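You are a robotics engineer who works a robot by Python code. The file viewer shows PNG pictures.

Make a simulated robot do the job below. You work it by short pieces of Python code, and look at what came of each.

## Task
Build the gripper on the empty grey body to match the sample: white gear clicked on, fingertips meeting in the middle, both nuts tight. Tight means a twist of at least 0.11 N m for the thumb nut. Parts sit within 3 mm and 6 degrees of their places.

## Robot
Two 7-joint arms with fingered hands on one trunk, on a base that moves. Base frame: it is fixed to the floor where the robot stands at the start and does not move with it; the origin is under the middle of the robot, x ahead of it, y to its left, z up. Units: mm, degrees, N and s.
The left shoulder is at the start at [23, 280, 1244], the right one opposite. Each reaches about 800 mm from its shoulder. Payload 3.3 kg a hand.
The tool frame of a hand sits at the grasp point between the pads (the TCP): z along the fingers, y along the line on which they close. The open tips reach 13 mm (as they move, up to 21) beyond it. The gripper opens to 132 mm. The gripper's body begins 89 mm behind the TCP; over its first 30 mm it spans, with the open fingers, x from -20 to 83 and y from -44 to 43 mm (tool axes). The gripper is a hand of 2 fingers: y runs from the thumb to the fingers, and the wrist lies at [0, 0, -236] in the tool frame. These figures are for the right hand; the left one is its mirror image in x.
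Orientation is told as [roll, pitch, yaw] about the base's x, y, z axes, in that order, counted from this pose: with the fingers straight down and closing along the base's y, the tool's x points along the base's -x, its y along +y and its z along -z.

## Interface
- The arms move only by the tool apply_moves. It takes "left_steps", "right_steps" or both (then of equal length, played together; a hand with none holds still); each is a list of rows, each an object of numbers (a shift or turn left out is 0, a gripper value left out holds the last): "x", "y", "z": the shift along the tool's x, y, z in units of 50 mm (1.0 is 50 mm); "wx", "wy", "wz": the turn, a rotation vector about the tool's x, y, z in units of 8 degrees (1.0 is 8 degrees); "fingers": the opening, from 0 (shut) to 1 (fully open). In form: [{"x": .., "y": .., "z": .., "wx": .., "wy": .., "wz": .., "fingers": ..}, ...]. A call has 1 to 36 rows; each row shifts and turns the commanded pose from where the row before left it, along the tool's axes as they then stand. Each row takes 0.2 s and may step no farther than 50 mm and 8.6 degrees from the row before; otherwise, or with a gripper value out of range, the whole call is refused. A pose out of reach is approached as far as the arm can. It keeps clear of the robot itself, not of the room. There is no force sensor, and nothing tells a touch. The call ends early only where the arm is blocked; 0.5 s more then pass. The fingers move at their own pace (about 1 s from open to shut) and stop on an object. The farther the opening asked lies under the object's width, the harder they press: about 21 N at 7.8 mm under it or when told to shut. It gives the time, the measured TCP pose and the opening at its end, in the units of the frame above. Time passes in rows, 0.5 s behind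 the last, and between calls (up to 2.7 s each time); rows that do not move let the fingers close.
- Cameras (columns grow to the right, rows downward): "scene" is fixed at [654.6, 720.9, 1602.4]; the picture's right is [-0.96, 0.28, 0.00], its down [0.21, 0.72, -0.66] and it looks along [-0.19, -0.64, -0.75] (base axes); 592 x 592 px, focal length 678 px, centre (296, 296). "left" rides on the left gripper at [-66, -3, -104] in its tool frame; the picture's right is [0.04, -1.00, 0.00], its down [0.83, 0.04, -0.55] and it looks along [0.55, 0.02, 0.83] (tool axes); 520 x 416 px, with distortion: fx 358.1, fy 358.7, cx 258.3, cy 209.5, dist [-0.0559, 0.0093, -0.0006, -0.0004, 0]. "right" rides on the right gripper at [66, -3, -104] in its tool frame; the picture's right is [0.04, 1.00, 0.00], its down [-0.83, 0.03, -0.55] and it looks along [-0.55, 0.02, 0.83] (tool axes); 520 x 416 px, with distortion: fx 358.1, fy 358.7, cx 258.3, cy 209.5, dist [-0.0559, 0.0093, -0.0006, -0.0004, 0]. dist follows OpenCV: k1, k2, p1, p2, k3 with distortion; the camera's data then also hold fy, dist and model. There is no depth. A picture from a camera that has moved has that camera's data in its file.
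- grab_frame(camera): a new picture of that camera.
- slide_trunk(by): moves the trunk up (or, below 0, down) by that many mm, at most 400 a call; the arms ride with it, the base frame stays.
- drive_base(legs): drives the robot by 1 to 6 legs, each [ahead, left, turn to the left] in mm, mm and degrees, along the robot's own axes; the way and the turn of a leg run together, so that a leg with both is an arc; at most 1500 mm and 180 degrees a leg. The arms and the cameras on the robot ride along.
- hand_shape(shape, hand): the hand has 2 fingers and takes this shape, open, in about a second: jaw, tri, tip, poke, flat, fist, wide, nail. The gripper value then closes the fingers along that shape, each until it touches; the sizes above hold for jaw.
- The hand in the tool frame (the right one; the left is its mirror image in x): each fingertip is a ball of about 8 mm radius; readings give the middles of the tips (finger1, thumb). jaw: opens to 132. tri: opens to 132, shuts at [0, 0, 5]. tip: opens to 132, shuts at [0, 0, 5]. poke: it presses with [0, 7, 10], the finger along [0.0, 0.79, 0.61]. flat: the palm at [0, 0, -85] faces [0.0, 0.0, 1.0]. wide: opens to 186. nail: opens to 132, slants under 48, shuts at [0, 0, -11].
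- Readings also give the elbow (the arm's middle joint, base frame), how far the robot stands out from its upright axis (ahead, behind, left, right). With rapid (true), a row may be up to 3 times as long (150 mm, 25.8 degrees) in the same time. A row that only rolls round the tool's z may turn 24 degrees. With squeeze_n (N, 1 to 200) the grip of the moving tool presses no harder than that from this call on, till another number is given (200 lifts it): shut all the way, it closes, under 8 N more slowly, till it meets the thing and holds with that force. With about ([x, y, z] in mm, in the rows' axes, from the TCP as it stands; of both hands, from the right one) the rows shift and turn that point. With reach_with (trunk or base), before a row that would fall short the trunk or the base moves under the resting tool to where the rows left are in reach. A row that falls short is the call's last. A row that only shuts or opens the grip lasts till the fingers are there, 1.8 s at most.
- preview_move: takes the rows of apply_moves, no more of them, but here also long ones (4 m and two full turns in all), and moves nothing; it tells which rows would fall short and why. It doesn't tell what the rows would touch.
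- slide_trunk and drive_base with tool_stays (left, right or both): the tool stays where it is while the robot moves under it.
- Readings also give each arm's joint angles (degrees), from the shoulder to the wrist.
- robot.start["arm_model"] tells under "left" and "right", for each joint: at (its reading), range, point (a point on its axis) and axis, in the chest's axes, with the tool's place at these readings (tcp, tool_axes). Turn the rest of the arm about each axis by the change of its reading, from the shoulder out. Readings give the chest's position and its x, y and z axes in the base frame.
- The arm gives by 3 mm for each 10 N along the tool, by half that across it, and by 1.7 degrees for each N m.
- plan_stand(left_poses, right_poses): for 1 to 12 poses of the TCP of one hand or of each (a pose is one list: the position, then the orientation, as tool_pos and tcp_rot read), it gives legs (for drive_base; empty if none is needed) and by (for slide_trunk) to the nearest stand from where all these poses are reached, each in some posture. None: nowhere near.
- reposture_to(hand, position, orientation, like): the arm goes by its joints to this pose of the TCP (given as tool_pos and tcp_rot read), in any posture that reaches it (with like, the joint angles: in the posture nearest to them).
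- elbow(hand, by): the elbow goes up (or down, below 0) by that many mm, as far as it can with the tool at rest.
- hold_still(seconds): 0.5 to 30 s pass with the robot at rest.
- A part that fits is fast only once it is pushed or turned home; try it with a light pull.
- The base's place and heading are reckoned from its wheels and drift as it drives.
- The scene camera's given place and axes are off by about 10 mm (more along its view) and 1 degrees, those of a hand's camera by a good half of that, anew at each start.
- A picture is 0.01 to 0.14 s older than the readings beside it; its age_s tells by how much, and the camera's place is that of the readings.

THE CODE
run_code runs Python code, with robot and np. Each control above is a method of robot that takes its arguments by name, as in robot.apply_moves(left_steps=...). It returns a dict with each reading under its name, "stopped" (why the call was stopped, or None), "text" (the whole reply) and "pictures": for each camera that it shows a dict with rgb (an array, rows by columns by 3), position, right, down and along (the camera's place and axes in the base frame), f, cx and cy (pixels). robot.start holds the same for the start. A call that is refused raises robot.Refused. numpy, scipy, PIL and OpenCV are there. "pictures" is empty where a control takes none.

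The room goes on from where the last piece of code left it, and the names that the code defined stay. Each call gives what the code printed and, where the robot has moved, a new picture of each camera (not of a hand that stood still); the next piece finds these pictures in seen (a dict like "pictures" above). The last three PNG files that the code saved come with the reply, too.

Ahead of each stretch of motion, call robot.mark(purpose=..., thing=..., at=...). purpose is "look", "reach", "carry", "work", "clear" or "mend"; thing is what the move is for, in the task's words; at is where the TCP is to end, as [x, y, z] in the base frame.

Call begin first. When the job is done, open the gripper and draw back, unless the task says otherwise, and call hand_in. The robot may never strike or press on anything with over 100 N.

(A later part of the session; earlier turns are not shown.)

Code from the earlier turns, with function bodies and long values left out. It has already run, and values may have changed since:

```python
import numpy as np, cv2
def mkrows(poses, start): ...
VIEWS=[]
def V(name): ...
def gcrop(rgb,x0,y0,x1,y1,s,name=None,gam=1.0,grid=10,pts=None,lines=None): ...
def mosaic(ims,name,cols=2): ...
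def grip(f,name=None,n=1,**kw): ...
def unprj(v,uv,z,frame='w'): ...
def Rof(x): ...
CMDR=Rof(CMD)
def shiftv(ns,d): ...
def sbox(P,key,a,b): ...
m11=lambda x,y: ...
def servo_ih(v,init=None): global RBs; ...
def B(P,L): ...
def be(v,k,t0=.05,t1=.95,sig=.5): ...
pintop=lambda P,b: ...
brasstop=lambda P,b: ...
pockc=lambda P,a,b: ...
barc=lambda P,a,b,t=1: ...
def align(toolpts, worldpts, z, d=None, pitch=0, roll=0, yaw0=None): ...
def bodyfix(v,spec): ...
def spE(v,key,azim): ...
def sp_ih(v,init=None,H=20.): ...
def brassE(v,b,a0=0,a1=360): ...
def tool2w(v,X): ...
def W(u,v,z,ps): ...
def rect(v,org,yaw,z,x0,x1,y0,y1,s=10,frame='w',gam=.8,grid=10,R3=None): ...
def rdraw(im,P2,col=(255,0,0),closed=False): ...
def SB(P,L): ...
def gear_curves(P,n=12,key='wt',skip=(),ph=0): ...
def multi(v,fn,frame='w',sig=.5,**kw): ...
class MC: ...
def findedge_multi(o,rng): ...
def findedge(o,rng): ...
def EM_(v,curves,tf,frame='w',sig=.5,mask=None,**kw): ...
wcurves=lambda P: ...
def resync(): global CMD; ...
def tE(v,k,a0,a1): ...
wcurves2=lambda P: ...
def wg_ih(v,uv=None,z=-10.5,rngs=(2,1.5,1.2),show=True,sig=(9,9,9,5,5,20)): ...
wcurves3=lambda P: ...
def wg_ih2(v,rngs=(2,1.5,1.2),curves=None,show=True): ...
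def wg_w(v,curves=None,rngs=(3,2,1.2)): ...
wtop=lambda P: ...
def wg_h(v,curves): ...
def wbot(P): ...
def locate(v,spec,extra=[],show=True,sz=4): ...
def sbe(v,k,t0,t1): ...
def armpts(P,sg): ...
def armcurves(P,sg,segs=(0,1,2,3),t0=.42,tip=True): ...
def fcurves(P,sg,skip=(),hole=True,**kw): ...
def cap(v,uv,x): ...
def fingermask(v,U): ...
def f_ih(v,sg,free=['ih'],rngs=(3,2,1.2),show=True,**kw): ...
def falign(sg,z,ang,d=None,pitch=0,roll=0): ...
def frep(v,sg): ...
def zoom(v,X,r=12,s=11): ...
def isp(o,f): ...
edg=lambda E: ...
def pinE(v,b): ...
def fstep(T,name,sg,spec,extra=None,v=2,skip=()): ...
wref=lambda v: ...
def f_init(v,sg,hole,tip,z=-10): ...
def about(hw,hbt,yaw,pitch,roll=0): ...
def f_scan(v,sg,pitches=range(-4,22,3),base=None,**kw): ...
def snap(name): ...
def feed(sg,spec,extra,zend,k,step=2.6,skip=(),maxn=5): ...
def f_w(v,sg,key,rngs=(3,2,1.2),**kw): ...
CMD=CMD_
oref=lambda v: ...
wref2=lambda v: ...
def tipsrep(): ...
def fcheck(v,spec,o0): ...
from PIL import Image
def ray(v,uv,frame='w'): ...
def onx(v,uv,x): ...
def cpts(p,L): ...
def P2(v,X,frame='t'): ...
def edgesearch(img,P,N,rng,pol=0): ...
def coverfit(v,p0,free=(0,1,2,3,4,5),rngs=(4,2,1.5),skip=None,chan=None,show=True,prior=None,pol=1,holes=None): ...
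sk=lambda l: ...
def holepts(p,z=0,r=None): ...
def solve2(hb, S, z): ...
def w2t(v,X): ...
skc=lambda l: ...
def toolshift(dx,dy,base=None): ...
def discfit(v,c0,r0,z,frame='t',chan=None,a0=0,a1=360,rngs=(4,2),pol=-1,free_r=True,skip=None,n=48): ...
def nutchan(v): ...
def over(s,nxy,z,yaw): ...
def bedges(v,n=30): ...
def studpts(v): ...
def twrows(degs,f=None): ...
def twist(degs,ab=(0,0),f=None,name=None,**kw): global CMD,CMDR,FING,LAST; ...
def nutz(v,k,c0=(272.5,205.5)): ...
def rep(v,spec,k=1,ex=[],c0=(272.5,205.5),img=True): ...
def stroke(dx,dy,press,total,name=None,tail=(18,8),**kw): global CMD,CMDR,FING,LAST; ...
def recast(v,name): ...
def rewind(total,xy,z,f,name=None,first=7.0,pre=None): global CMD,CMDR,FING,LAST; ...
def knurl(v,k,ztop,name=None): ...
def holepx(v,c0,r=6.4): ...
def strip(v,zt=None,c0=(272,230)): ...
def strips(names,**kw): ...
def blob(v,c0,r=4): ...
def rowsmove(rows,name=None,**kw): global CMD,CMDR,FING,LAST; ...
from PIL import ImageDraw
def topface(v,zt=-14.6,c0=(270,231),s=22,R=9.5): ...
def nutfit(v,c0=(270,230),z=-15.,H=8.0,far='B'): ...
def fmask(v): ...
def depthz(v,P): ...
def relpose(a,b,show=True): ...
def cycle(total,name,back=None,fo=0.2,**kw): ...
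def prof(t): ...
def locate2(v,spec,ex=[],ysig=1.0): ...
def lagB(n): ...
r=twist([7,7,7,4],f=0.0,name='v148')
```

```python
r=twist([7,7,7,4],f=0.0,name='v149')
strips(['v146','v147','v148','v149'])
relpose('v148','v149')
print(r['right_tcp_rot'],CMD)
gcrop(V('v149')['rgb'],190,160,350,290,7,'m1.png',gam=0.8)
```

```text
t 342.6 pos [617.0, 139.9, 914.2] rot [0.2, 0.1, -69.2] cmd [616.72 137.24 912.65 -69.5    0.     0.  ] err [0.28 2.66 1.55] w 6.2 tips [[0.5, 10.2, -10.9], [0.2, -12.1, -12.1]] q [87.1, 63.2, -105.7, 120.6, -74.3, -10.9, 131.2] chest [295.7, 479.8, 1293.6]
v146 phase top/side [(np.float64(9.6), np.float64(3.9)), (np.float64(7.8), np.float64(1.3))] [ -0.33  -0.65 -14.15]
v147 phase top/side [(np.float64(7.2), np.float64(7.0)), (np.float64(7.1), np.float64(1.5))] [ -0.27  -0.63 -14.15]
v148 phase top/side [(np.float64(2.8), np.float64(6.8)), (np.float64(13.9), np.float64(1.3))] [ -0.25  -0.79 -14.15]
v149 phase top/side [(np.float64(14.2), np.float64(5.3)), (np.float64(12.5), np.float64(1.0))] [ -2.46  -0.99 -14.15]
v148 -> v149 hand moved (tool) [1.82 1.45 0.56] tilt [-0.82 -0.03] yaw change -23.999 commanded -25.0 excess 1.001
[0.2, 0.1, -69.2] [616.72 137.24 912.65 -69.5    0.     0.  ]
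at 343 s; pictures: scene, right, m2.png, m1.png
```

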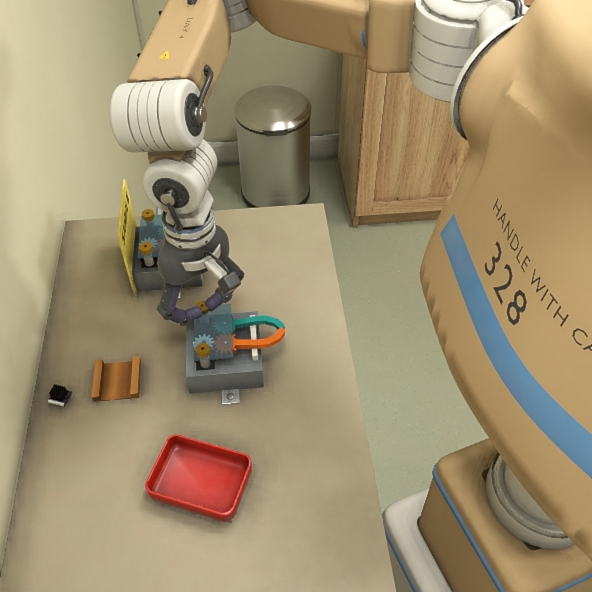

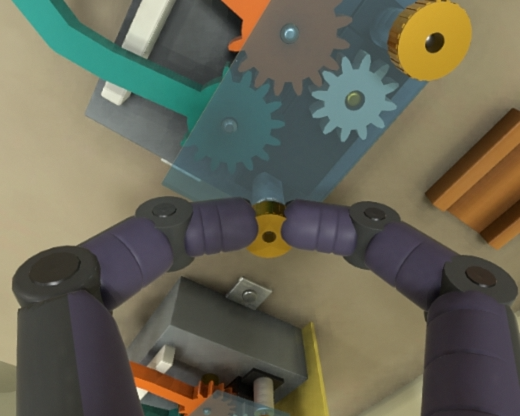

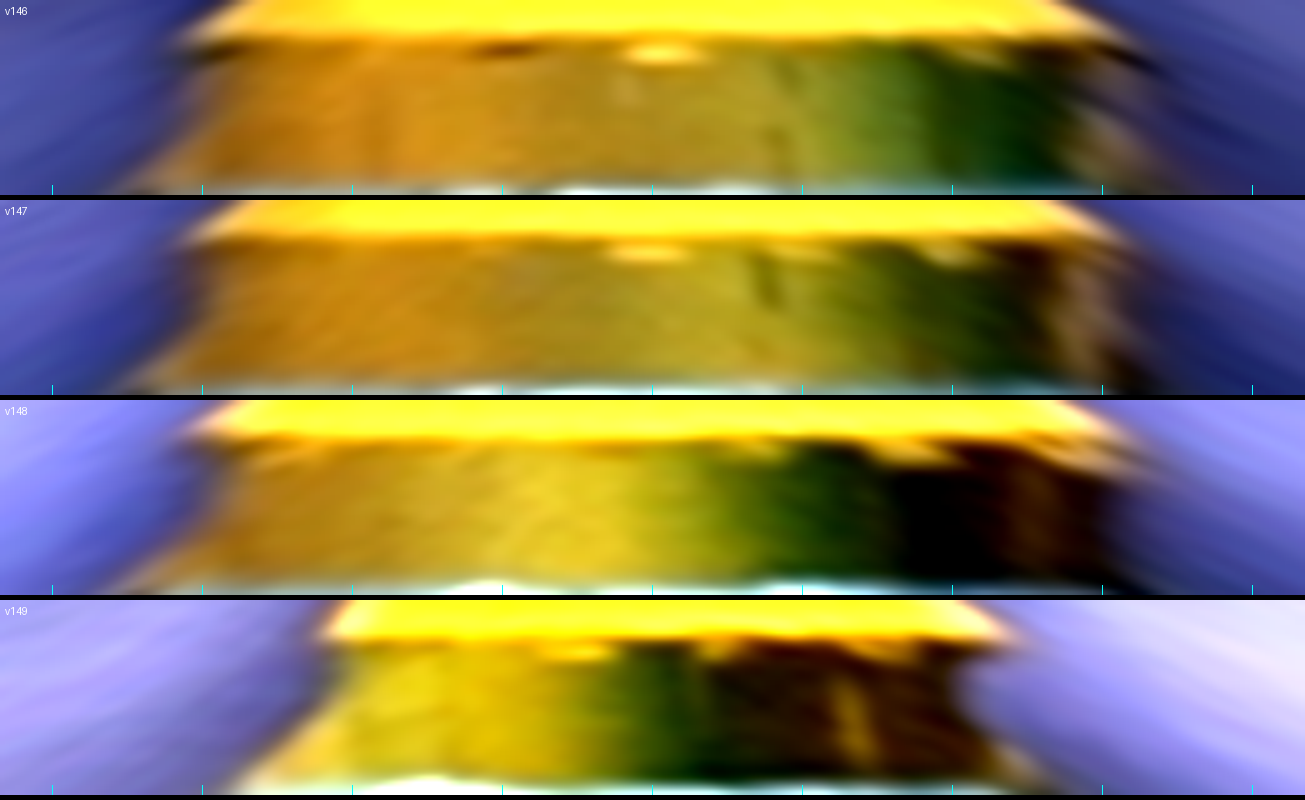

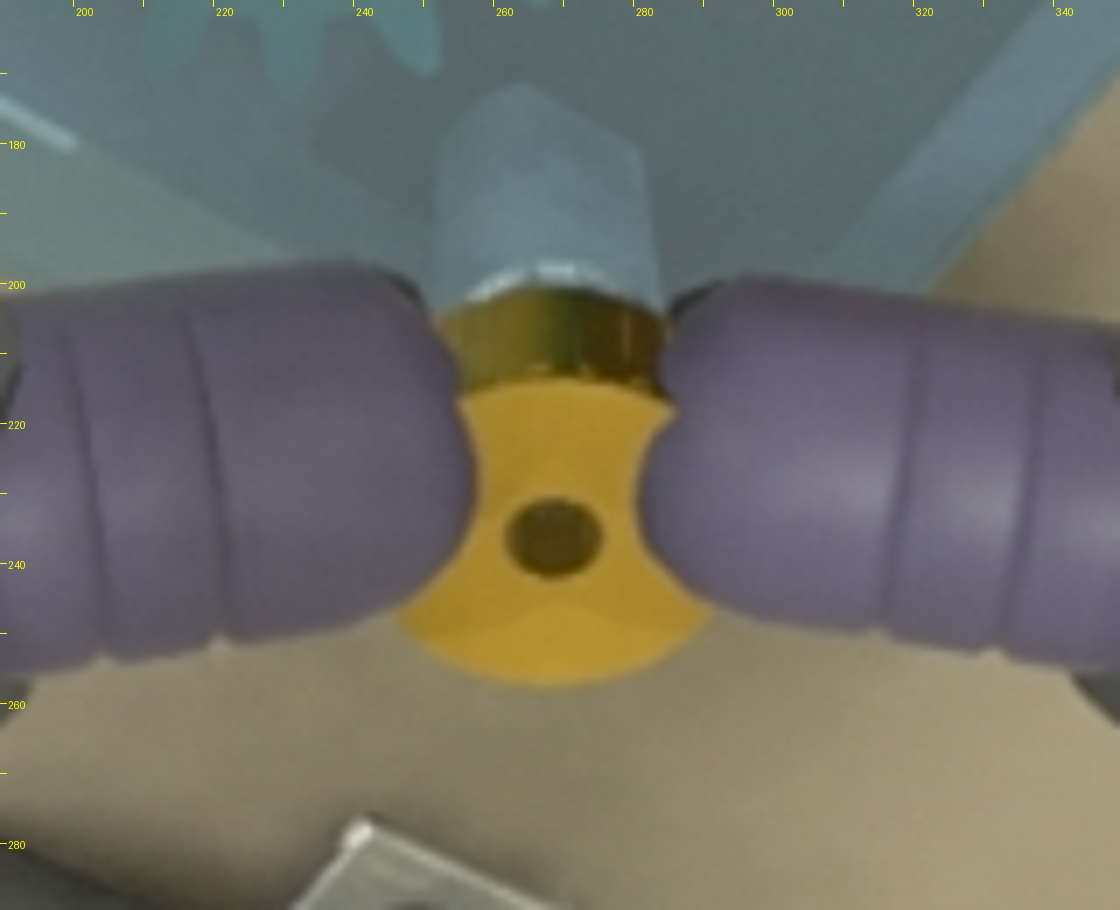

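```python
print(VIEWS[-1].keys())
for v in VIEWS[-48:]:
    print(v['name'],np.round(v['cmd'][:4],2),np.round(v['p'],1),v.get('w'),v.get('t'))
ims=[]
names=[v['name'] for v in VIEWS[-42:]]
for n in names:
    im=gcrop(V(n)['rgb'],225,180,315,270,2.4,None,gam=0.8,grid=0); ImageDraw.Draw(im).text((2,2),n+' %.0f'%V(n)['cmd'][3],fill='white'); ims.append(im)
mosaic(ims,'m1.png',cols=7)
```

```text
dict_keys(['name', 'rgb', 'p', 'R', 'cam', 'tips', 'w', 'cmd', 'q', 'cmdR'])
v103 [629.38 204.44 928.4  -88.  ] [629.7 204.3 929.9] 31.0 None
v104 [629.38 204.44 928.4  -88.  ] [629.7 204.3 929.9] 31.0 None
v105 [629.9 205.4 940.  236. ] [631.2 205.3 940.2] 28.7 None
v106 [629.98 205.7  913.8  236.  ] [629.6 206.1 914.2] 27.5 None
v107 [629.98 205.7  913.6  -88.  ] [632.  205.4 915.2] 11.6 None
v108 [630.1 205.6 912.9 236. ] [631.6 205.2 913.4] 26.6 None
v109 [630.1 205.6 912.5 -88. ] [631.2 207.1 913.8] 13.8 None
v110 [629.9 205.6 912.7 236. ] [629.8 205.  914. ] 26.3 None
v111 [630.07 205.85 912.4   49.  ] [631.3 208.  911.9] 12.2 None
v112 [630.07 205.85 912.4   49.  ] [631.2 207.9 911.4] 10.1 None
v113 [630.07 205.85 912.4   27.  ] [631.6 207.6 911.9] 8.1 None
v114 [630.07 205.85 912.4    4.5 ] [631.7 207.5 912. ] 8.1 None
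v115 [630.07 205.85 912.4  -88.  ] [630.6 206.5 913.2] 8.2 None
v116 [630.1 205.8 912.6 152. ] [631.1 206.4 913. ] 26.7 None
v117 [630.1 205.8 912.6 152. ] [629.7 207.1 912.6] 13.2 None
v118 [630.1 205.8 912.6 114.5] [629.8 206.9 913. ] 10.1 None
v119 [630.1 205.8 912.6 114.5] [630.  207.  913.1] 8.4 None
v120 [630.1 205.8 912.6 104.5] [630.1 207.1 913.1] 7.6 None
v121 [630.1 205.8 912.6  92.5] [630.4 203.8 912.8] 7.1 None
v122 [630.1 205.8 912.6  92.5] [630.4 203.8 912.8] 7.1 None
v121r [630.4 203.8 912.8  92.5] [630.4 203.8 912.8] 7.1 None
v123 [630.1 205.8 912.6  92.5] [630.6 207.2 912.9] 23.1 None
v124 [630.1 205.8 912.6  92.5] [630.1 204.4 912.8] 11.1 None
v125 [630.01 207.8  912.6   70.  ] [630.9 207.7 912.7] 10.5 None
v126 [630.01 207.8  912.6   70.  ] [630.3 208.3 912.5] 28.1 None
v127 [544.63 -94.11 866.    85.  ] [546.1 -95.1 865.5] 28.1 None
v128 [544.75 -93.82 847.4   85.  ] [546.6 -94.8 848.6] 28.1 None
v129 [544.75 -93.82 847.4   85.  ] [546.3 -94.9 848.5] 12.8 None
v130 [617.53 135.55 921.5  233.  ] [618.3 135.2 924. ] 11.7 None
v131 [617.36 135.24 916.3  233.  ] [618.9 134.5 917. ] 12.1 None
v132 [617.09 135.63 912.8  233.  ] [618.2 134.8 915.3] 12.6 None
v133 [ 617.48  135.91  912.8  -105.  ] [618.9 135.6 914.7] 12.7 None
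v134 [616.6 136.9 913.  233. ] [616.7 136.1 913.8] 25.5 None
v135 [616.6 136.9 913.  233. ] [617.  137.1 913.6] 26.9 None
v136 [616.6 136.9 913.  233. ] [617.1 136.8 913.2] 26.0 None
v137 [616.6  136.9  913.45 233.  ] [617.2 136.9 913.1] 25.3 None
v138 [616.33 136.54 912.65 233.  ] [617.  136.6 911.8] 13.2 None
v139 [616.33 136.54 912.65  60.5 ] [617.1 137.3 912.6] 8.9 None
v140 [616.33 136.54 912.65  60.5 ] [616.9 137.3 912.9] 7.4 None
v141 [616.72 137.24 912.65  50.5 ] [617.  137.5 913. ] 6.4 None
v142 [616.72 137.24 912.65  41.5 ] [617.2 137.7 913.1] 6.8 None
v143 [616.72 137.24 912.65  32.5 ] [617.3 137.8 913. ] 6.7 None
v144 [616.72 137.24 912.65  20.5 ] [617.7 137.7 913.1] 6.5 None
v145 [616.72 137.24 912.65   1.5 ] [617.7 137.8 913.2] 6.5 None
v146 [616.72 137.24 912.65  -8.5 ] [617.8 137.8 913.2] 6.3 None
v147 [616.72 137.24 912.65 -19.5 ] [617.8 137.8 913.4] 6.2 None
v148 [616.72 137.24 912.65 -44.5 ] [618.2 138.  913.3] 6.2 None
v149 [616.72 137.24 912.65 -69.5 ] [617.  139.9 914.2] 6.2 None
at 343 s; pictures: m1.png
```

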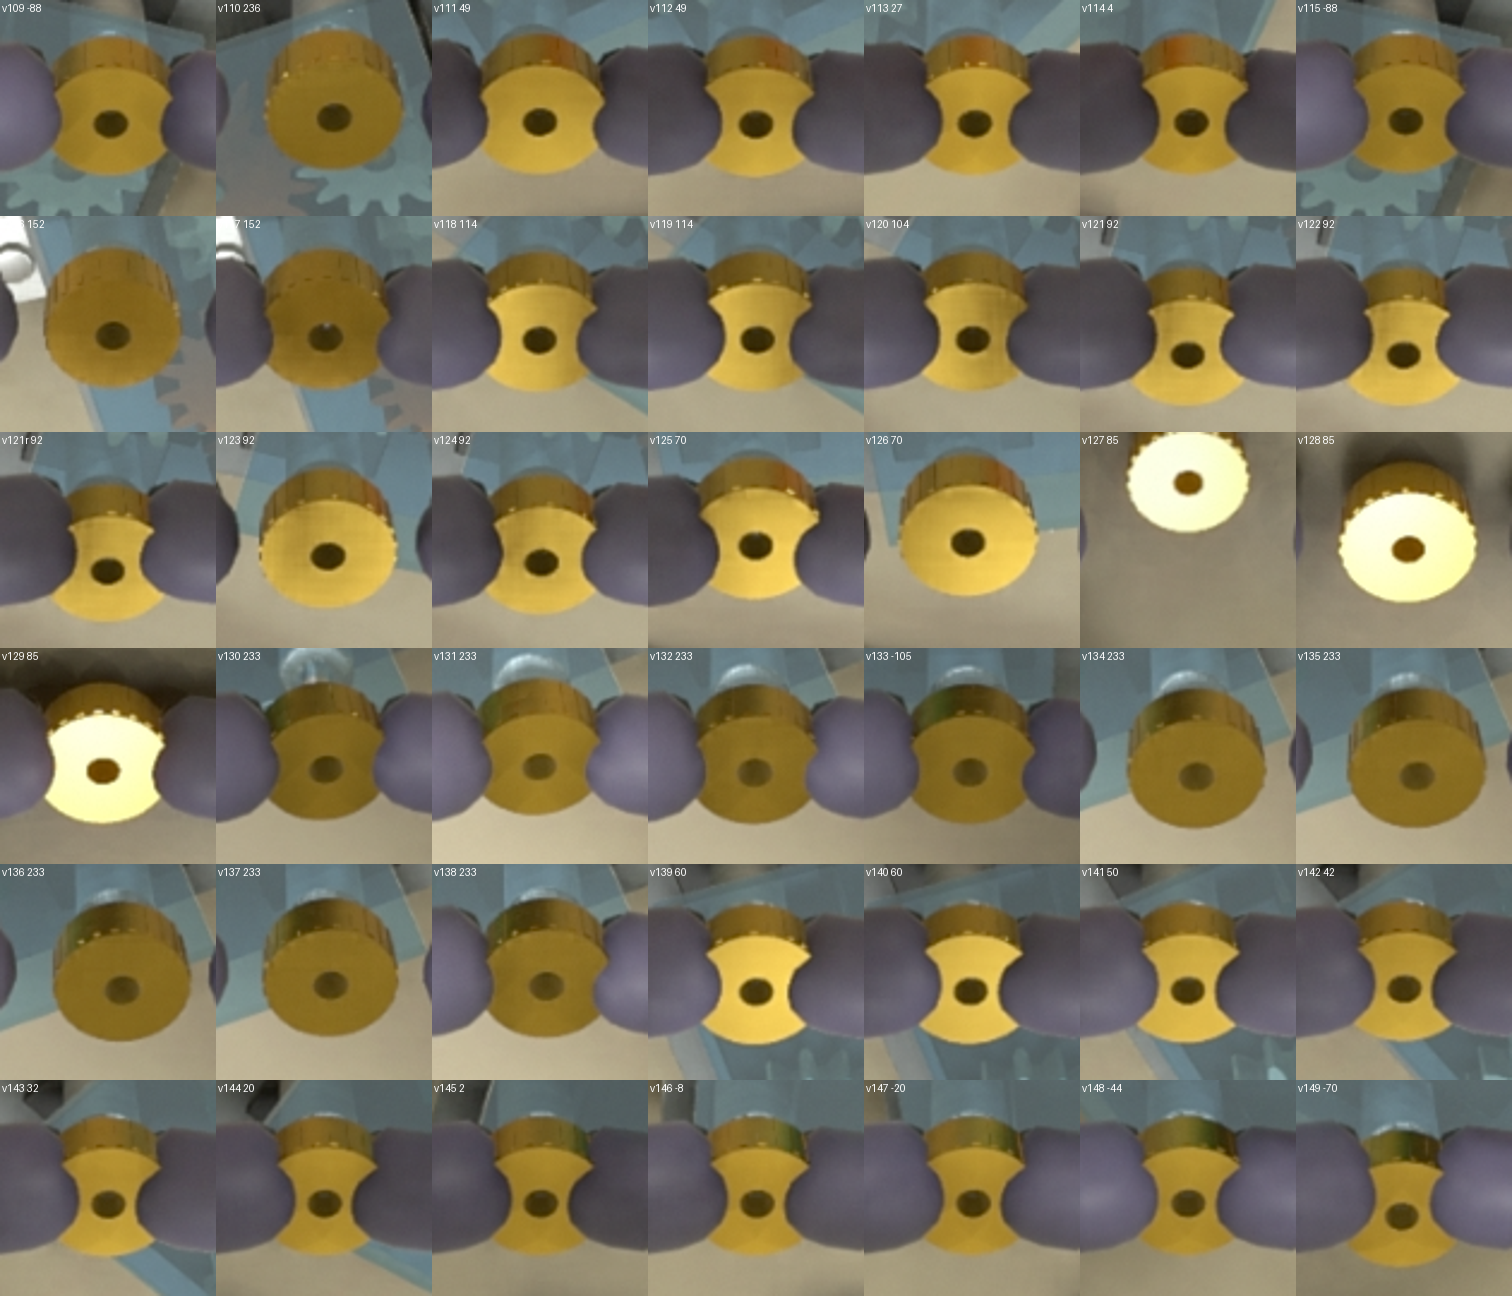

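```python
strips(['v111','v112','v113','v114','v115'])
import shutil; shutil.copy('m2.png','m1.png')
strips(['v118','v119','v120','v121','v123','v124','v125','v126'])
```

```text
v111 phase top/side [(np.float64(5.6), np.float64(0.2)), (np.float64(0.9), np.float64(1.5))] [  0.15  -0.88 -14.4 ]
v112 phase top/side [(np.float64(9.8), np.float64(0.9)), (np.float64(4.0), np.float64(0.5))] [ -0.27  -0.84 -14.4 ]
v113 phase top/side [(np.float64(12.4), np.float64(8.1)), (np.float64(7.0), np.float64(0.6))] [ -0.11  -0.47 -14.4 ]
v114 phase top/side [(np.float64(8.3), np.float64(2.1)), (np.float64(6.9), np.float64(0.6))] [  0.06  -0.41 -14.4 ]
v115 phase top/side [(np.float64(11.1), np.float64(4.0)), (np.float64(9.6), np.float64(1.4))] [  0.32  -0.63 -14.4 ]
v118 phase top/side [(np.float64(4.1), np.float64(4.5)), (np.float64(9.1), np.float64(1.6))] [ -0.35  -0.9  -14.2 ]
v119 phase top/side [(np.float64(4.4), np.float64(9.8)), (np.float64(8.9), np.float64(2.2))] [ -0.26  -0.66 -14.2 ]
v120 phase top/side [(np.float64(0.3), np.float64(3.5)), (np.float64(7.6), np.float64(1.7))] [ -0.26  -0.72 -14.2 ]
v121 phase top/side [(np.float64(8.1), np.float64(5.5)), (np.float64(11.7), np.float64(0.5))] [ -2.89  -0.73 -14.2 ]
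v123 phase top/side [(np.float64(11.4), np.float64(5.7)), (np.float64(3.7), np.float64(2.5))] [ -0.37  -0.27 -14.2 ]
v124 phase top/side [(np.float64(11.0), np.float64(3.2)), (np.float64(7.2), np.float64(0.9))] [ -1.43  -0.56 -14.2 ]
v125 phase top/side [(np.float64(4.1), np.float64(6.8)), (np.float64(11.0), np.float64(1.0))] [  1.33  -0.95 -14.2 ]
v126 phase top/side [(np.float64(6.3), np.float64(0.8)), (np.float64(11.3), np.float64(2.3))] [  1.83  -1.47 -14.2 ]
at 343 s; pictures: m1.png, m2.png
```

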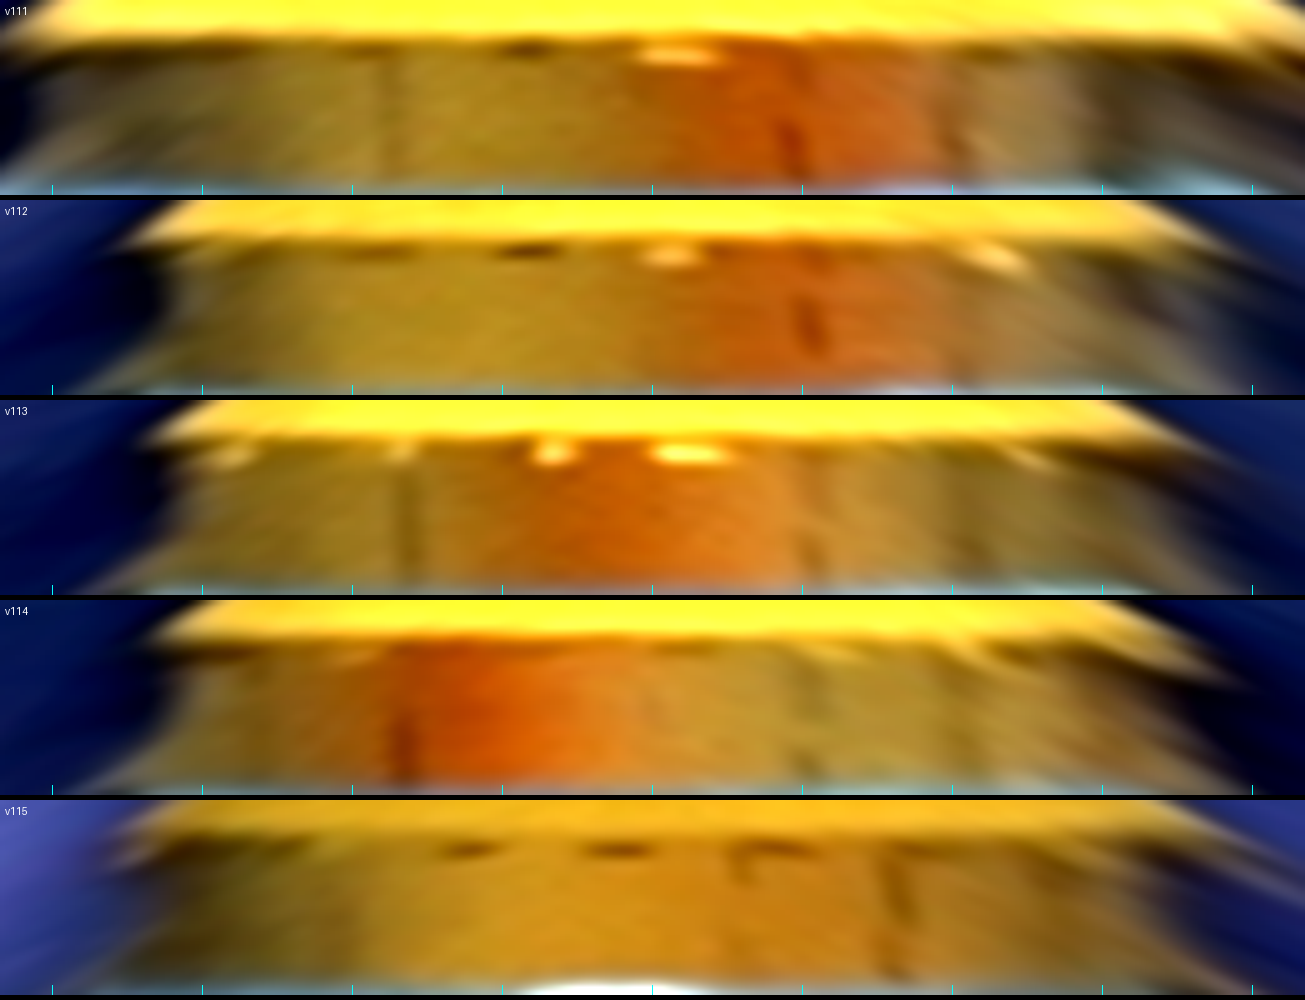

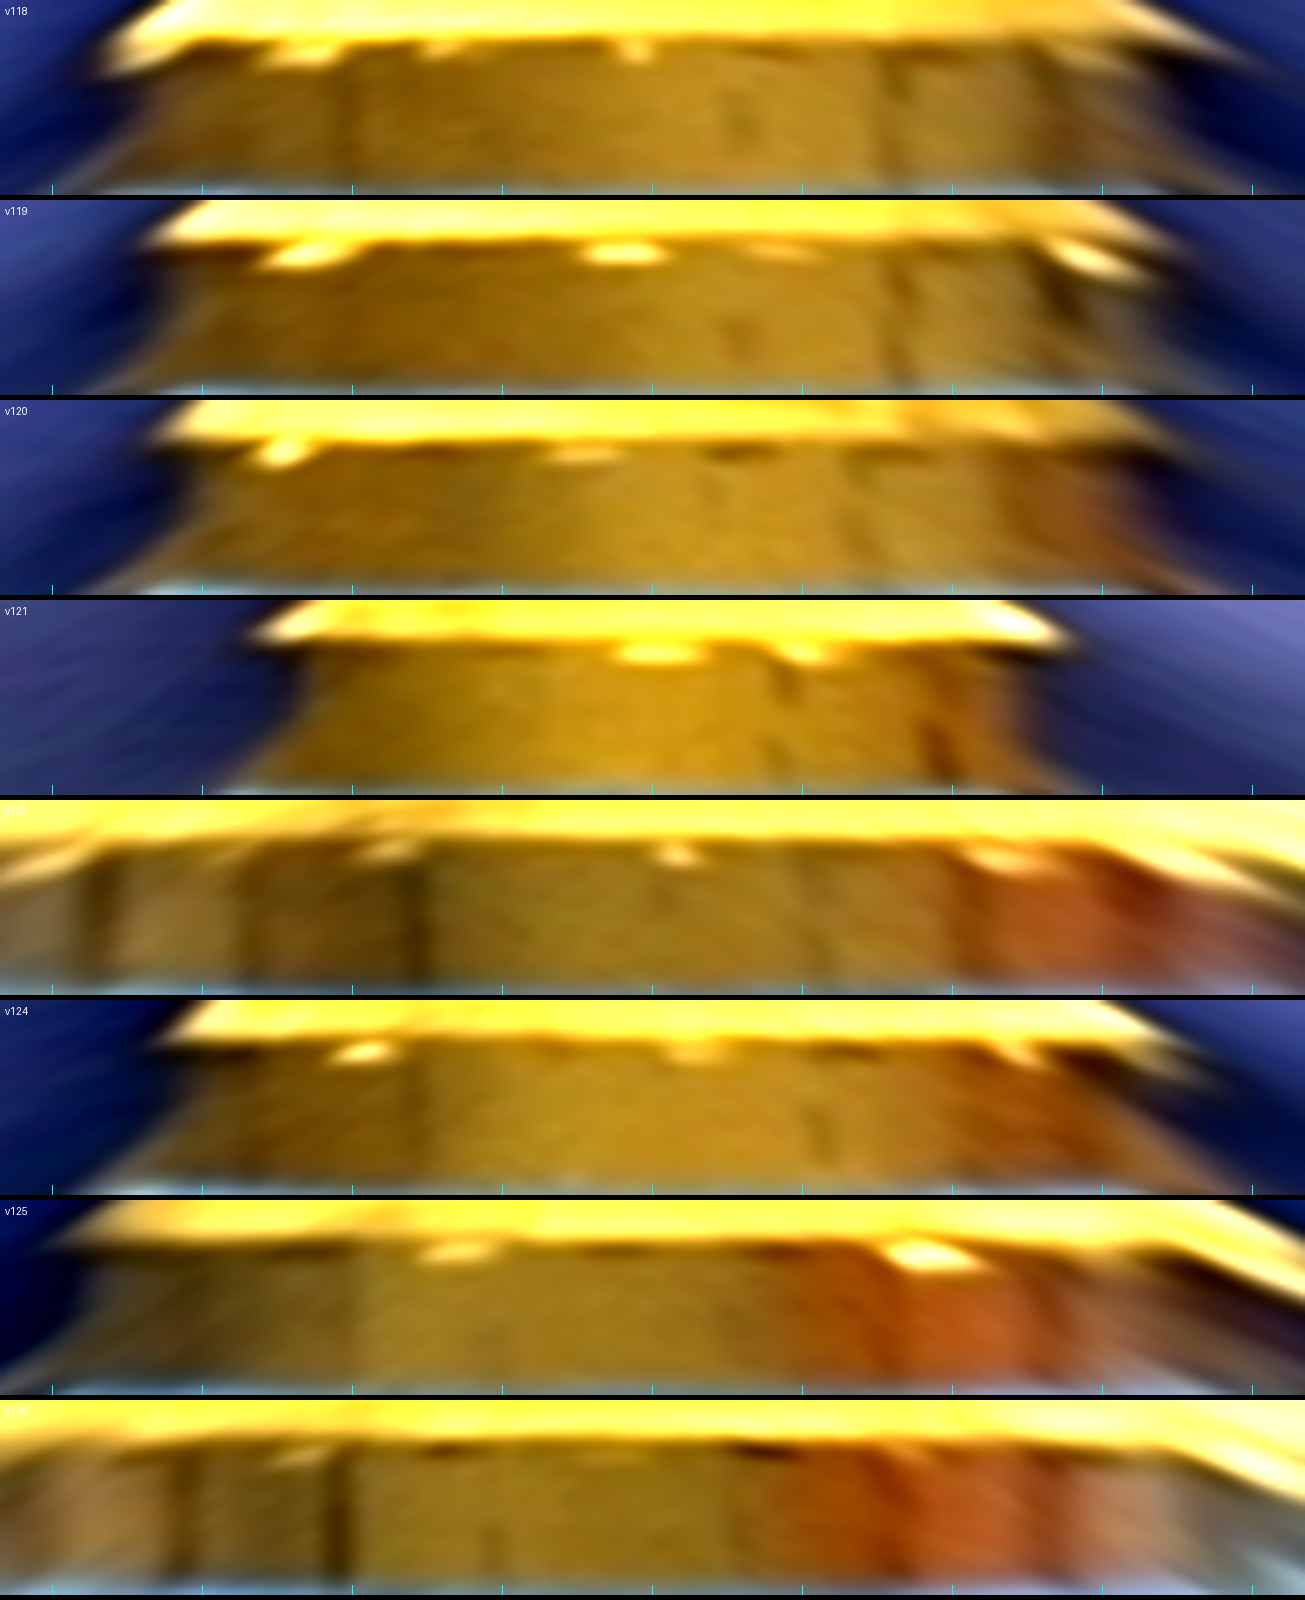

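```python
i0=[i for i,v in enumerate(VIEWS) if v['name']=='v80'][0]
for v in VIEWS[i0:-46]:
    print(v['name'],np.round(v['cmd'][:4],2),np.round(v['p'],1),v.get('w'),v['tips'])
ims=[]
for v in VIEWS[i0:-46]:
    im=gcrop(v['rgb'],200,140,340,280,2,None,gam=0.8,grid=0); ImageDraw.Draw(im).text((2,2),v['name']+' %.0f'%v['cmd'][3],fill='white'); ims.append(im)
mosaic(ims,'m1.png',cols=6)
```

```text
v80 [571.02 161.67 928.   176.4 ] [571.3 161.5 930. ] 14.8 [[  0.1  14.9 -11.2]
 [  0.3 -15.3 -10.4]]
v81 [548.88 228.58 899.    81.04] [550.3 230.8 899.3] 2.8 [[  0.    9.2 -11.3]
 [  0.2 -10.1 -11. ]]
v82 [547.21 219.93 899.    81.04] [547.9 220.  900.9] 2.8 [[  0.    9.2 -11.3]
 [  0.2 -10.1 -11. ]]
v83 [546.88 218.26 899.    81.04] [547.  218.  900.5] 2.8 [[  0.    9.2 -11.3]
 [  0.2 -10.1 -11. ]]
v84 [788.5 315.5 890.   91.1] [790.3 317.9 890.6] 50.8 [[ -0.5  32.7  -8.7]
 [  0.1 -33.8  -9.4]]
v85 [789.3 314.3 858.   90.8] [790.  315.3 859.2] 50.8 [[ -0.5  32.7  -8.7]
 [  0.1 -33.8  -9.4]]
v86 [789.8 315.2 845.8  90.8] [791.1 316.3 848.1] 42.2 [[ -0.1  28.5 -11.5]
 [ -0.6 -30.2 -11.3]]
v87 [789.8 315.2 862.   90.8] [790.8 315.3 863.1] 41.3 [[ -0.1  28.5 -11.5]
 [ -0.2 -30.  -11.9]]
v88 [611.08 172.46 926.    79.01] [613.2 172.3 926. ] 44.5 [[  0.3  28.3 -10.5]
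 [  0.4 -30.7 -10.9]]
v89 [610.42 172.44 921.6   79.  ] [611.6 171.  922.6] 44.5 [[  0.3  28.3 -10.5]
 [  0.4 -30.7 -10.9]]
v90 [610.51 172.93 910.5   79.  ] [610.9 173.8 910.3] 44.5 [[  0.3  28.3 -10.5]
 [  0.4 -30.7 -10.9]]
v91 [610.51 172.93 921.    79.  ] [609.7 174.1 920.9] 50.5 [[  0.7  33.8  -8.4]
 [  0.2 -33.8  -9.6]]
v92 [483.18 -68.15 900.   154.  ] [485.3 -67.4 900.4] 50.9 [[  0.7  33.8  -8.4]
 [  0.3 -34.4  -8.9]]
v93 [483.15 -70.03 878.   154.  ] [485.6 -69.8 878.5] 49.3 [[ -0.2  26.7   5.4]
 [ -0.1 -39.    5.3]]
v94 [483.15 -70.03 878.   154.  ] [485.6 -69.8 878.5] 49.3 [[ -0.2  26.7   5.4]
 [ -0.1 -39.    5.3]]
v95 [483.35 -69.85 863.2  154.  ] [484.6 -70.5 864.1] 11.6 [[ -0.2  14.9   5. ]
 [ -0.4 -11.8   3.9]]
v96 [483.35 -69.85 880.   154.  ] [484.1 -70.5 881.8] 11.1 [[ -0.1  14.1   5.2]
 [ -0.4 -11.8   3.9]]
v97 [629.41 206.61 939.   232.  ] [629.  207.1 939.4] 11.3 [[ -0.1  14.1   5.2]
 [ -0.4 -11.8   3.9]]
v98 [629.57 206.49 932.   232.  ] [630.9 208.1 934.1] 10.8 [[ -0.1  14.1   5.2]
 [  0.9 -14.1   4.5]]
v99 [629.23 206.05 929.6  232.  ] [631.3 208.4 931.9] 10.8 [[ -0.1  14.1   5.2]
 [  0.4 -12.5   3.6]]
v100 [629.   205.55 929.6  -88.  ] [630.8 207.9 931.5] 10.8 [[ -0.1  14.1   5.2]
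 [ -0.5 -13.4   3.7]]
v101 [629.8 205.6 929.3 236. ] [630.7 208.5 930.3] 28.8 [[ -0.1  22.3   5.3]
 [  0.3 -23.    5.1]]
v102 [629.38 204.44 928.4  -88.  ] [630.2 193.3 930.2] 0.3 [[ 0.2  3.2  1.7]
 [ 0.4 -4.3  3.4]]
v102r [630.2 193.3 930.2 -88. ] [630.2 193.3 930.2] 0.3 [[ 0.2  3.2  1.7]
 [ 0.4 -4.3  3.4]]
v103 [629.38 204.44 928.4  -88.  ] [629.7 204.3 929.9] 31.0 [[  0.1  23.    5.4]
 [  0.3 -26.4   5. ]]
v104 [629.38 204.44 928.4  -88.  ] [629.7 204.3 929.9] 31.0 [[  0.1  23.    5.4]
 [  0.3 -26.4   5. ]]
at 343 s; pictures: m1.png
```

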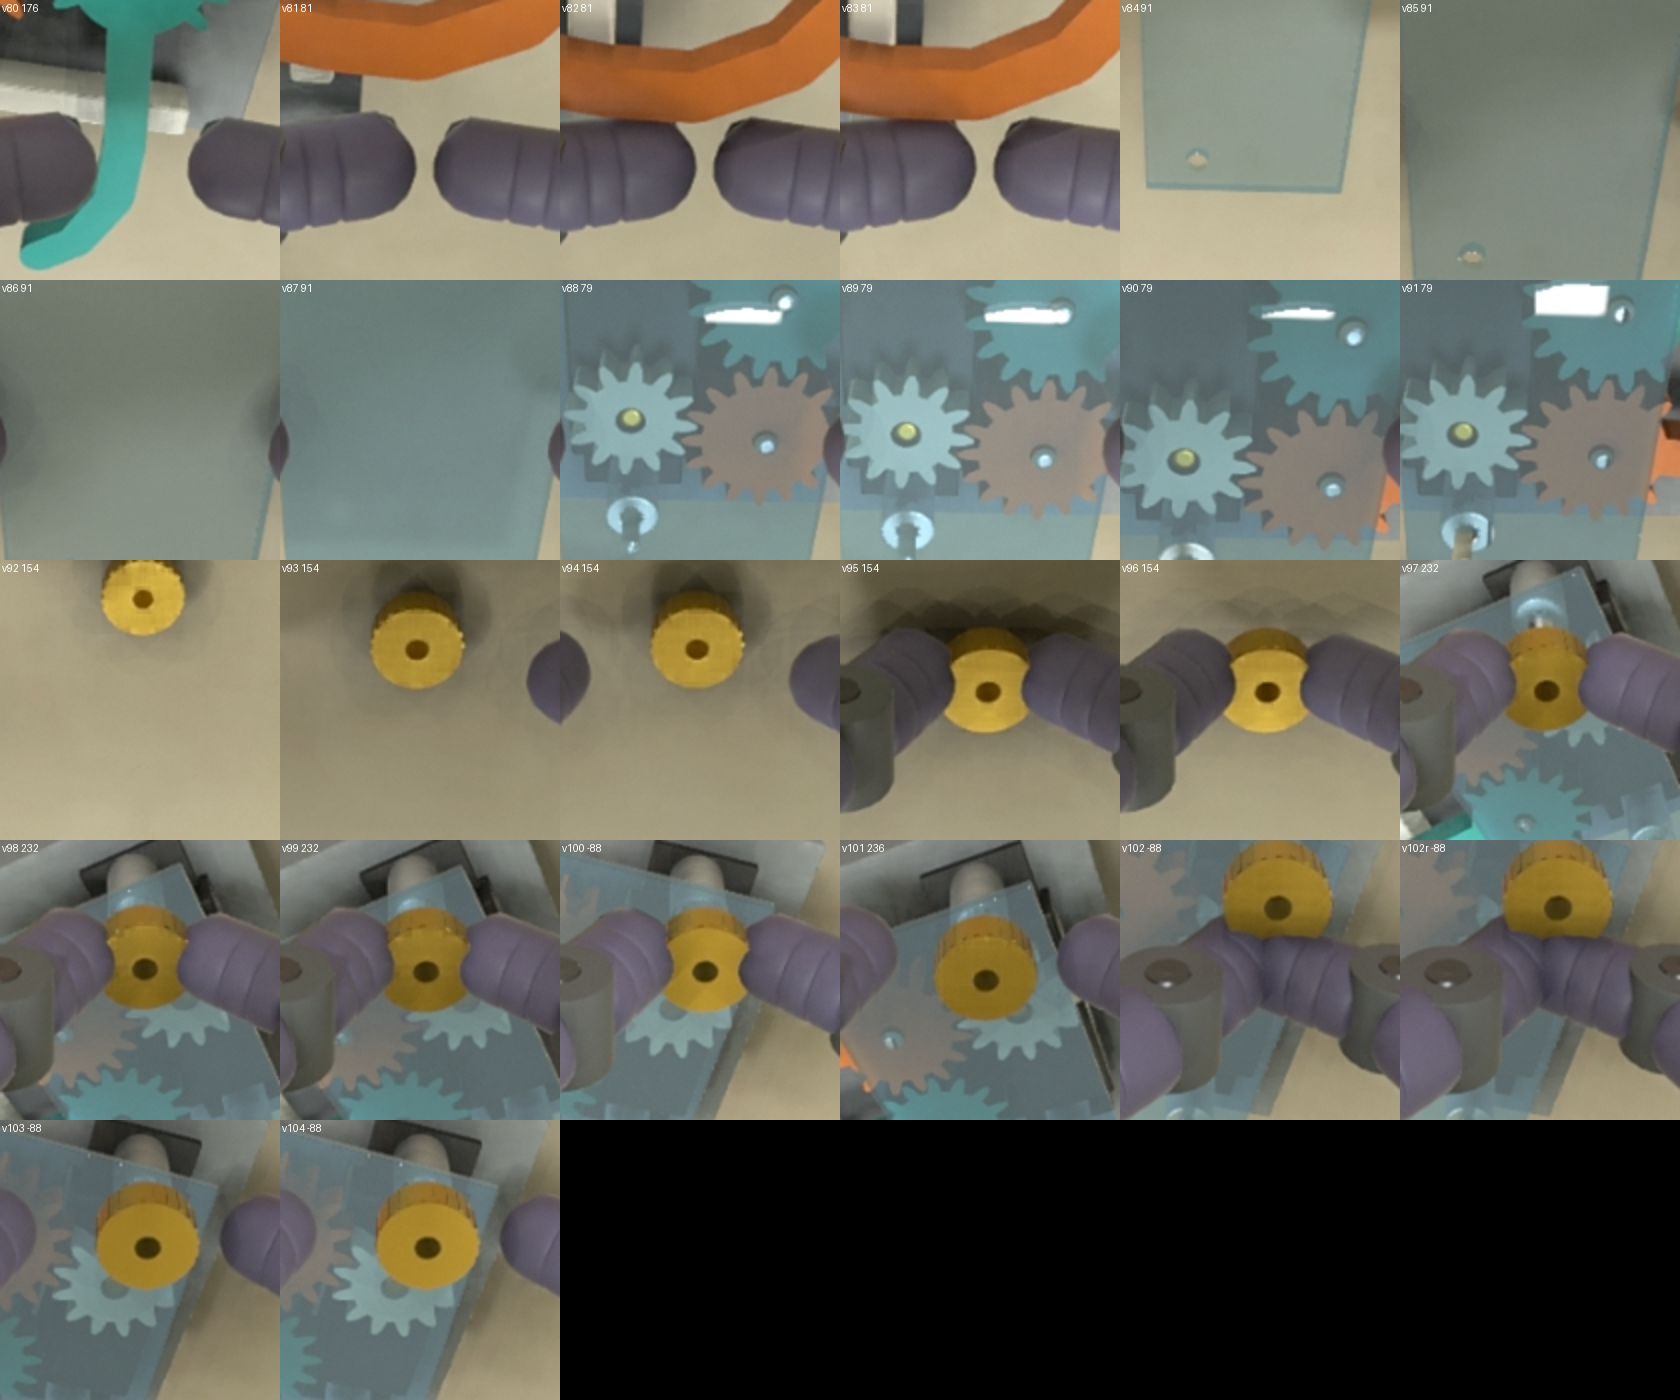

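```python
robot.mark(purpose='clear',thing='thumb nut (near stud): let go',at=[616.7,137.2,912.7])
r=grip(0.2,name='v150',n=1)
relpose('v149','v150')
strips(['v148','v149','v150'])
print(r['right_tcp_rot'],CMD)
Image.fromarray(V('v150')['rgb']).resize((1040,832),Image.BICUBIC).save('m1.png')
```

```text
t 344.4 pos [618.9, 137.0, 912.0] rot [-0.1, -0.1, -69.1] cmd [616.72 137.24 912.65 -69.5    0.     0.  ] err [ 2.18 -0.24 -0.65] w 27.1 tips [[-0.2, 21.0, -11.1], [0.5, -21.8, -10.4]] q [87.1, 63.4, -105.7, 120.5, -74.5, -10.7, 130.9] chest [296.1, 478.7, 1293.2]
v149 -> v150 hand moved (tool) [-2.59 -1.01  0.11] tilt [ 0.25 -0.13] yaw change -0.031 commanded 0.0 excess -0.031
v148 phase top/side [(np.float64(2.8), np.float64(6.8)), (np.float64(13.9), np.float64(1.3))] [ -0.25  -0.79 -14.15]
v149 phase top/side [(np.float64(14.2), np.float64(5.3)), (np.float64(12.5), np.float64(1.0))] [ -2.46  -0.99 -14.15]
v150 phase top/side [(np.float64(14.9), np.float64(9.5)), (np.float64(10.0), np.float64(1.2))] [ -0.09  -0.05 -14.15]
[-0.1, -0.1, -69.1] [616.72 137.24 912.65 -69.5    0.     0.  ]
at 344 s; pictures: scene, right, m2.png, m1.png
```

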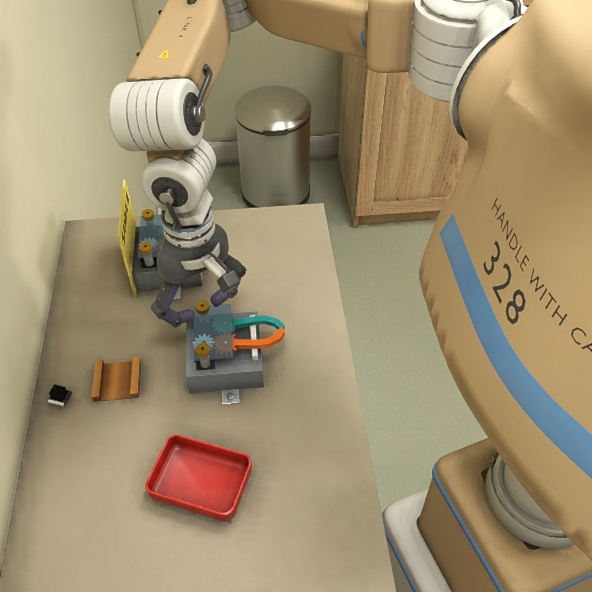

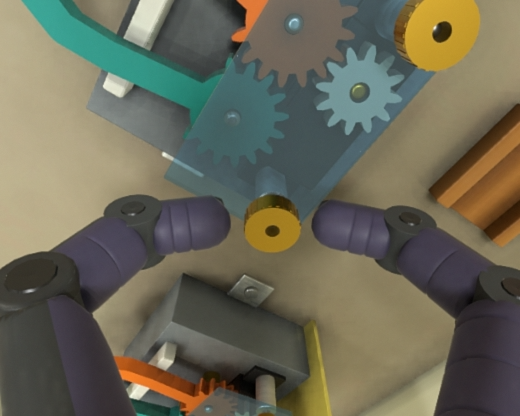

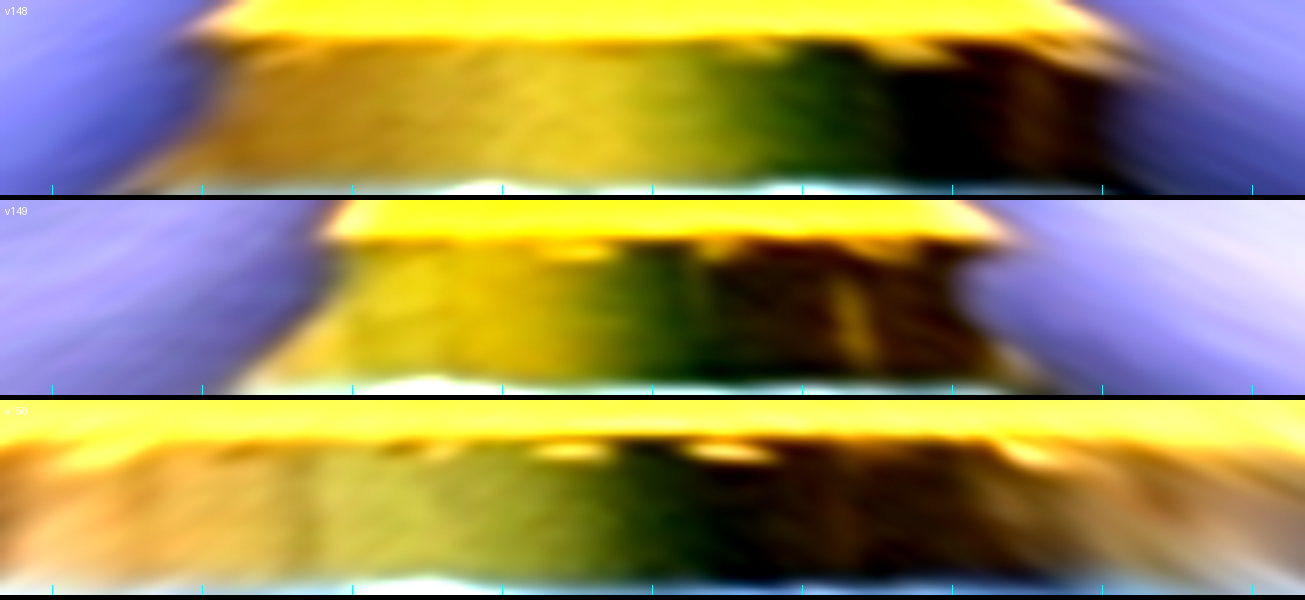

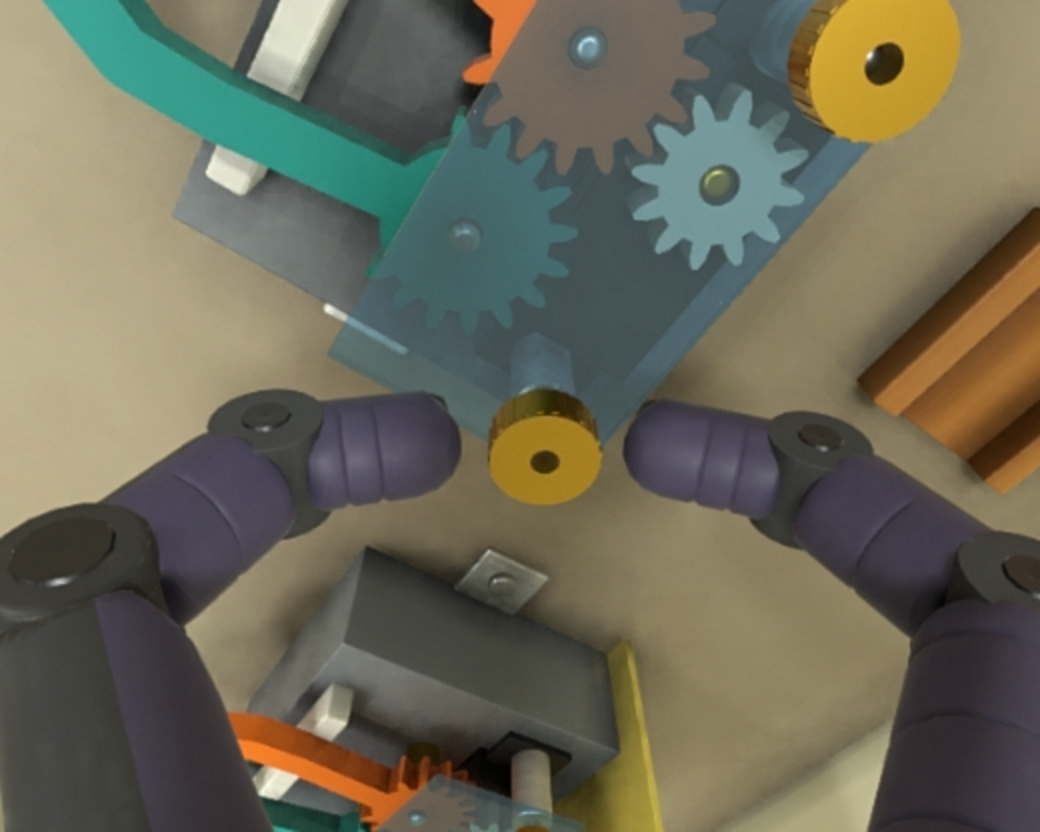

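```python
for n in ['v106','v108','v110','v116','v123','v126','v134','v135','v136','v137','v150']:
    v=V(n); 
    zt=-(926.9-v['cmd'][2]-0.2)
    if n in('v106',): zt-=1.2
    if n in('v108',): zt-=0.6
    if n in('v134',): zt-=2.0
    if n in('v135',): zt-=1.3
    if n in('v136',): zt-=0.7
    c,ax=holepx(v,(272,229)); X0=unprj(v,c,zt,frame='t')
    best=toolshift(X0[0]-0.3,X0[1]+0.75,base=v['cmd'])
    print(n,np.round(v['cmd'][:4],2),'nut in tool',np.round(X0,2),'best cmd',np.round(best,2),'axis',np.round(toolshift(X0[0],X0[1],base=v['cmd']),2))
```

```text
v106 [629.98 205.7  913.8  236.  ] nut in tool [  0.26   0.74 -14.1 ] best cmd [631.2  204.84] axis [630.74 205.51]
v108 [630.1 205.6 912.9 236. ] nut in tool [ -0.03  -0.63 -14.4 ] best cmd [630.01 205.26] axis [629.56 205.92]
v110 [629.9 205.6 912.7 236. ] nut in tool [  0.59   0.5  -14.  ] best cmd [631.1  205.14] axis [630.65 205.81]
v116 [630.1 205.8 912.6 152. ] nut in tool [  0.3   -0.19 -14.1 ] best cmd [629.83 205.3 ] axis [630.45 205.82]
v123 [630.1 205.8 912.6  92.5] nut in tool [ -0.44  -0.26 -14.1 ] best cmd [629.58 206.52] axis [630.35 206.25]
v126 [630.01 207.8  912.6   70.  ] nut in tool [  1.76  -1.47 -14.1 ] best cmd [630.19 206.18] axis [630.79 205.64]
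v134 [616.6 136.9 913.  233. ] nut in tool [  0.06   0.19 -15.7 ] best cmd [617.21 136.14] axis [616.79 136.83]
v135 [616.6 136.9 913.  233. ] nut in tool [ -0.37   0.89 -15.  ] best cmd [617.51 135.38] axis [617.09 136.07]
v136 [616.6 136.9 913.  233. ] nut in tool [ -0.47   1.08 -14.4 ] best cmd [617.6  135.18] axis [617.18 135.87]
v137 [616.6  136.9  913.45 233.  ] nut in tool [ -0.56   0.13 -13.25] best cmd [616.78 135.68] axis [616.36 136.37]
v150 [616.72 137.24 912.65 -69.5 ] nut in tool [ -0.17  -0.04 -14.05] best cmd [617.55 137.05] axis [616.74 137.06]
at 344 s; pictures: none, as the robot has not moved
```

```python
AX=np.array([630.5,205.9]); tgt=np.array(over(AX,(0.3,-0.75),912.6,114.5)); print(tgt)
c=np.array(CMD,float); a=c[:2]; b=tgt[:2]
def q_(s,z,yaw): xy=a+(b-a)*s; return np.array([xy[0],xy[1],z,yaw,0,0])
Q=[q_(0,921,-65.5),q_(0.02,933,-57.5),q_(0.3,939,-49.2),q_(0.7,940,-40.9),q_(1,938,-32.6)]
y0=-32.6; y1=99.5
Q+=[q_(1,938,y0+(y1-y0)*(k+1)/6) for k in range(6)]
Q+=[q_(1,928,107.5),q_(1,917,112.5),q_(1,912.6,114.5)]
rows=mkrows([(x[:3],Rof(x),0.2) for x in Q],(CMD[:3],CMDR))
rows=[{k:v for k,v in r_.items() if abs(v)>1e-7} for r_ in rows]
print(robot.preview_move(right_steps=rows)['text'].split('\n')[0])
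for r_ in rows: print({k:round(v,3) for k,v in r_.items()})
```

```text
[629.69 205.86 912.6  114.5    0.     0.  ]
every row is in reach
{'z': -0.167, 'wz': -0.5, 'fingers': 0.2}
{'x': 0.023, 'y': 0.016, 'z': -0.24, 'wz': -1.0, 'fingers': 0.2}
{'x': 0.285, 'y': 0.268, 'z': -0.12, 'wz': -1.037, 'fingers': 0.2}
{'x': 0.348, 'y': 0.437, 'z': -0.02, 'wz': -1.038, 'fingers': 0.2}
{'x': 0.211, 'y': 0.362, 'z': 0.04, 'wz': -1.038, 'fingers': 0.2}
{'wz': -2.752, 'fingers': 0.2}
{'wz': -2.752, 'fingers': 0.2}
{'wz': -2.752, 'fingers': 0.2}
{'wz': -2.752, 'fingers': 0.2}
{'wz': -2.752, 'fingers': 0.2}
{'wz': -2.752, 'fingers': 0.2}
{'z': 0.2, 'wz': -1.0, 'fingers': 0.2}
{'z': 0.22, 'wz': -0.625, 'fingers': 0.2}
{'z': 0.088, 'wz': -0.25, 'fingers': 0.2}
at 344 s; pictures: scene
```

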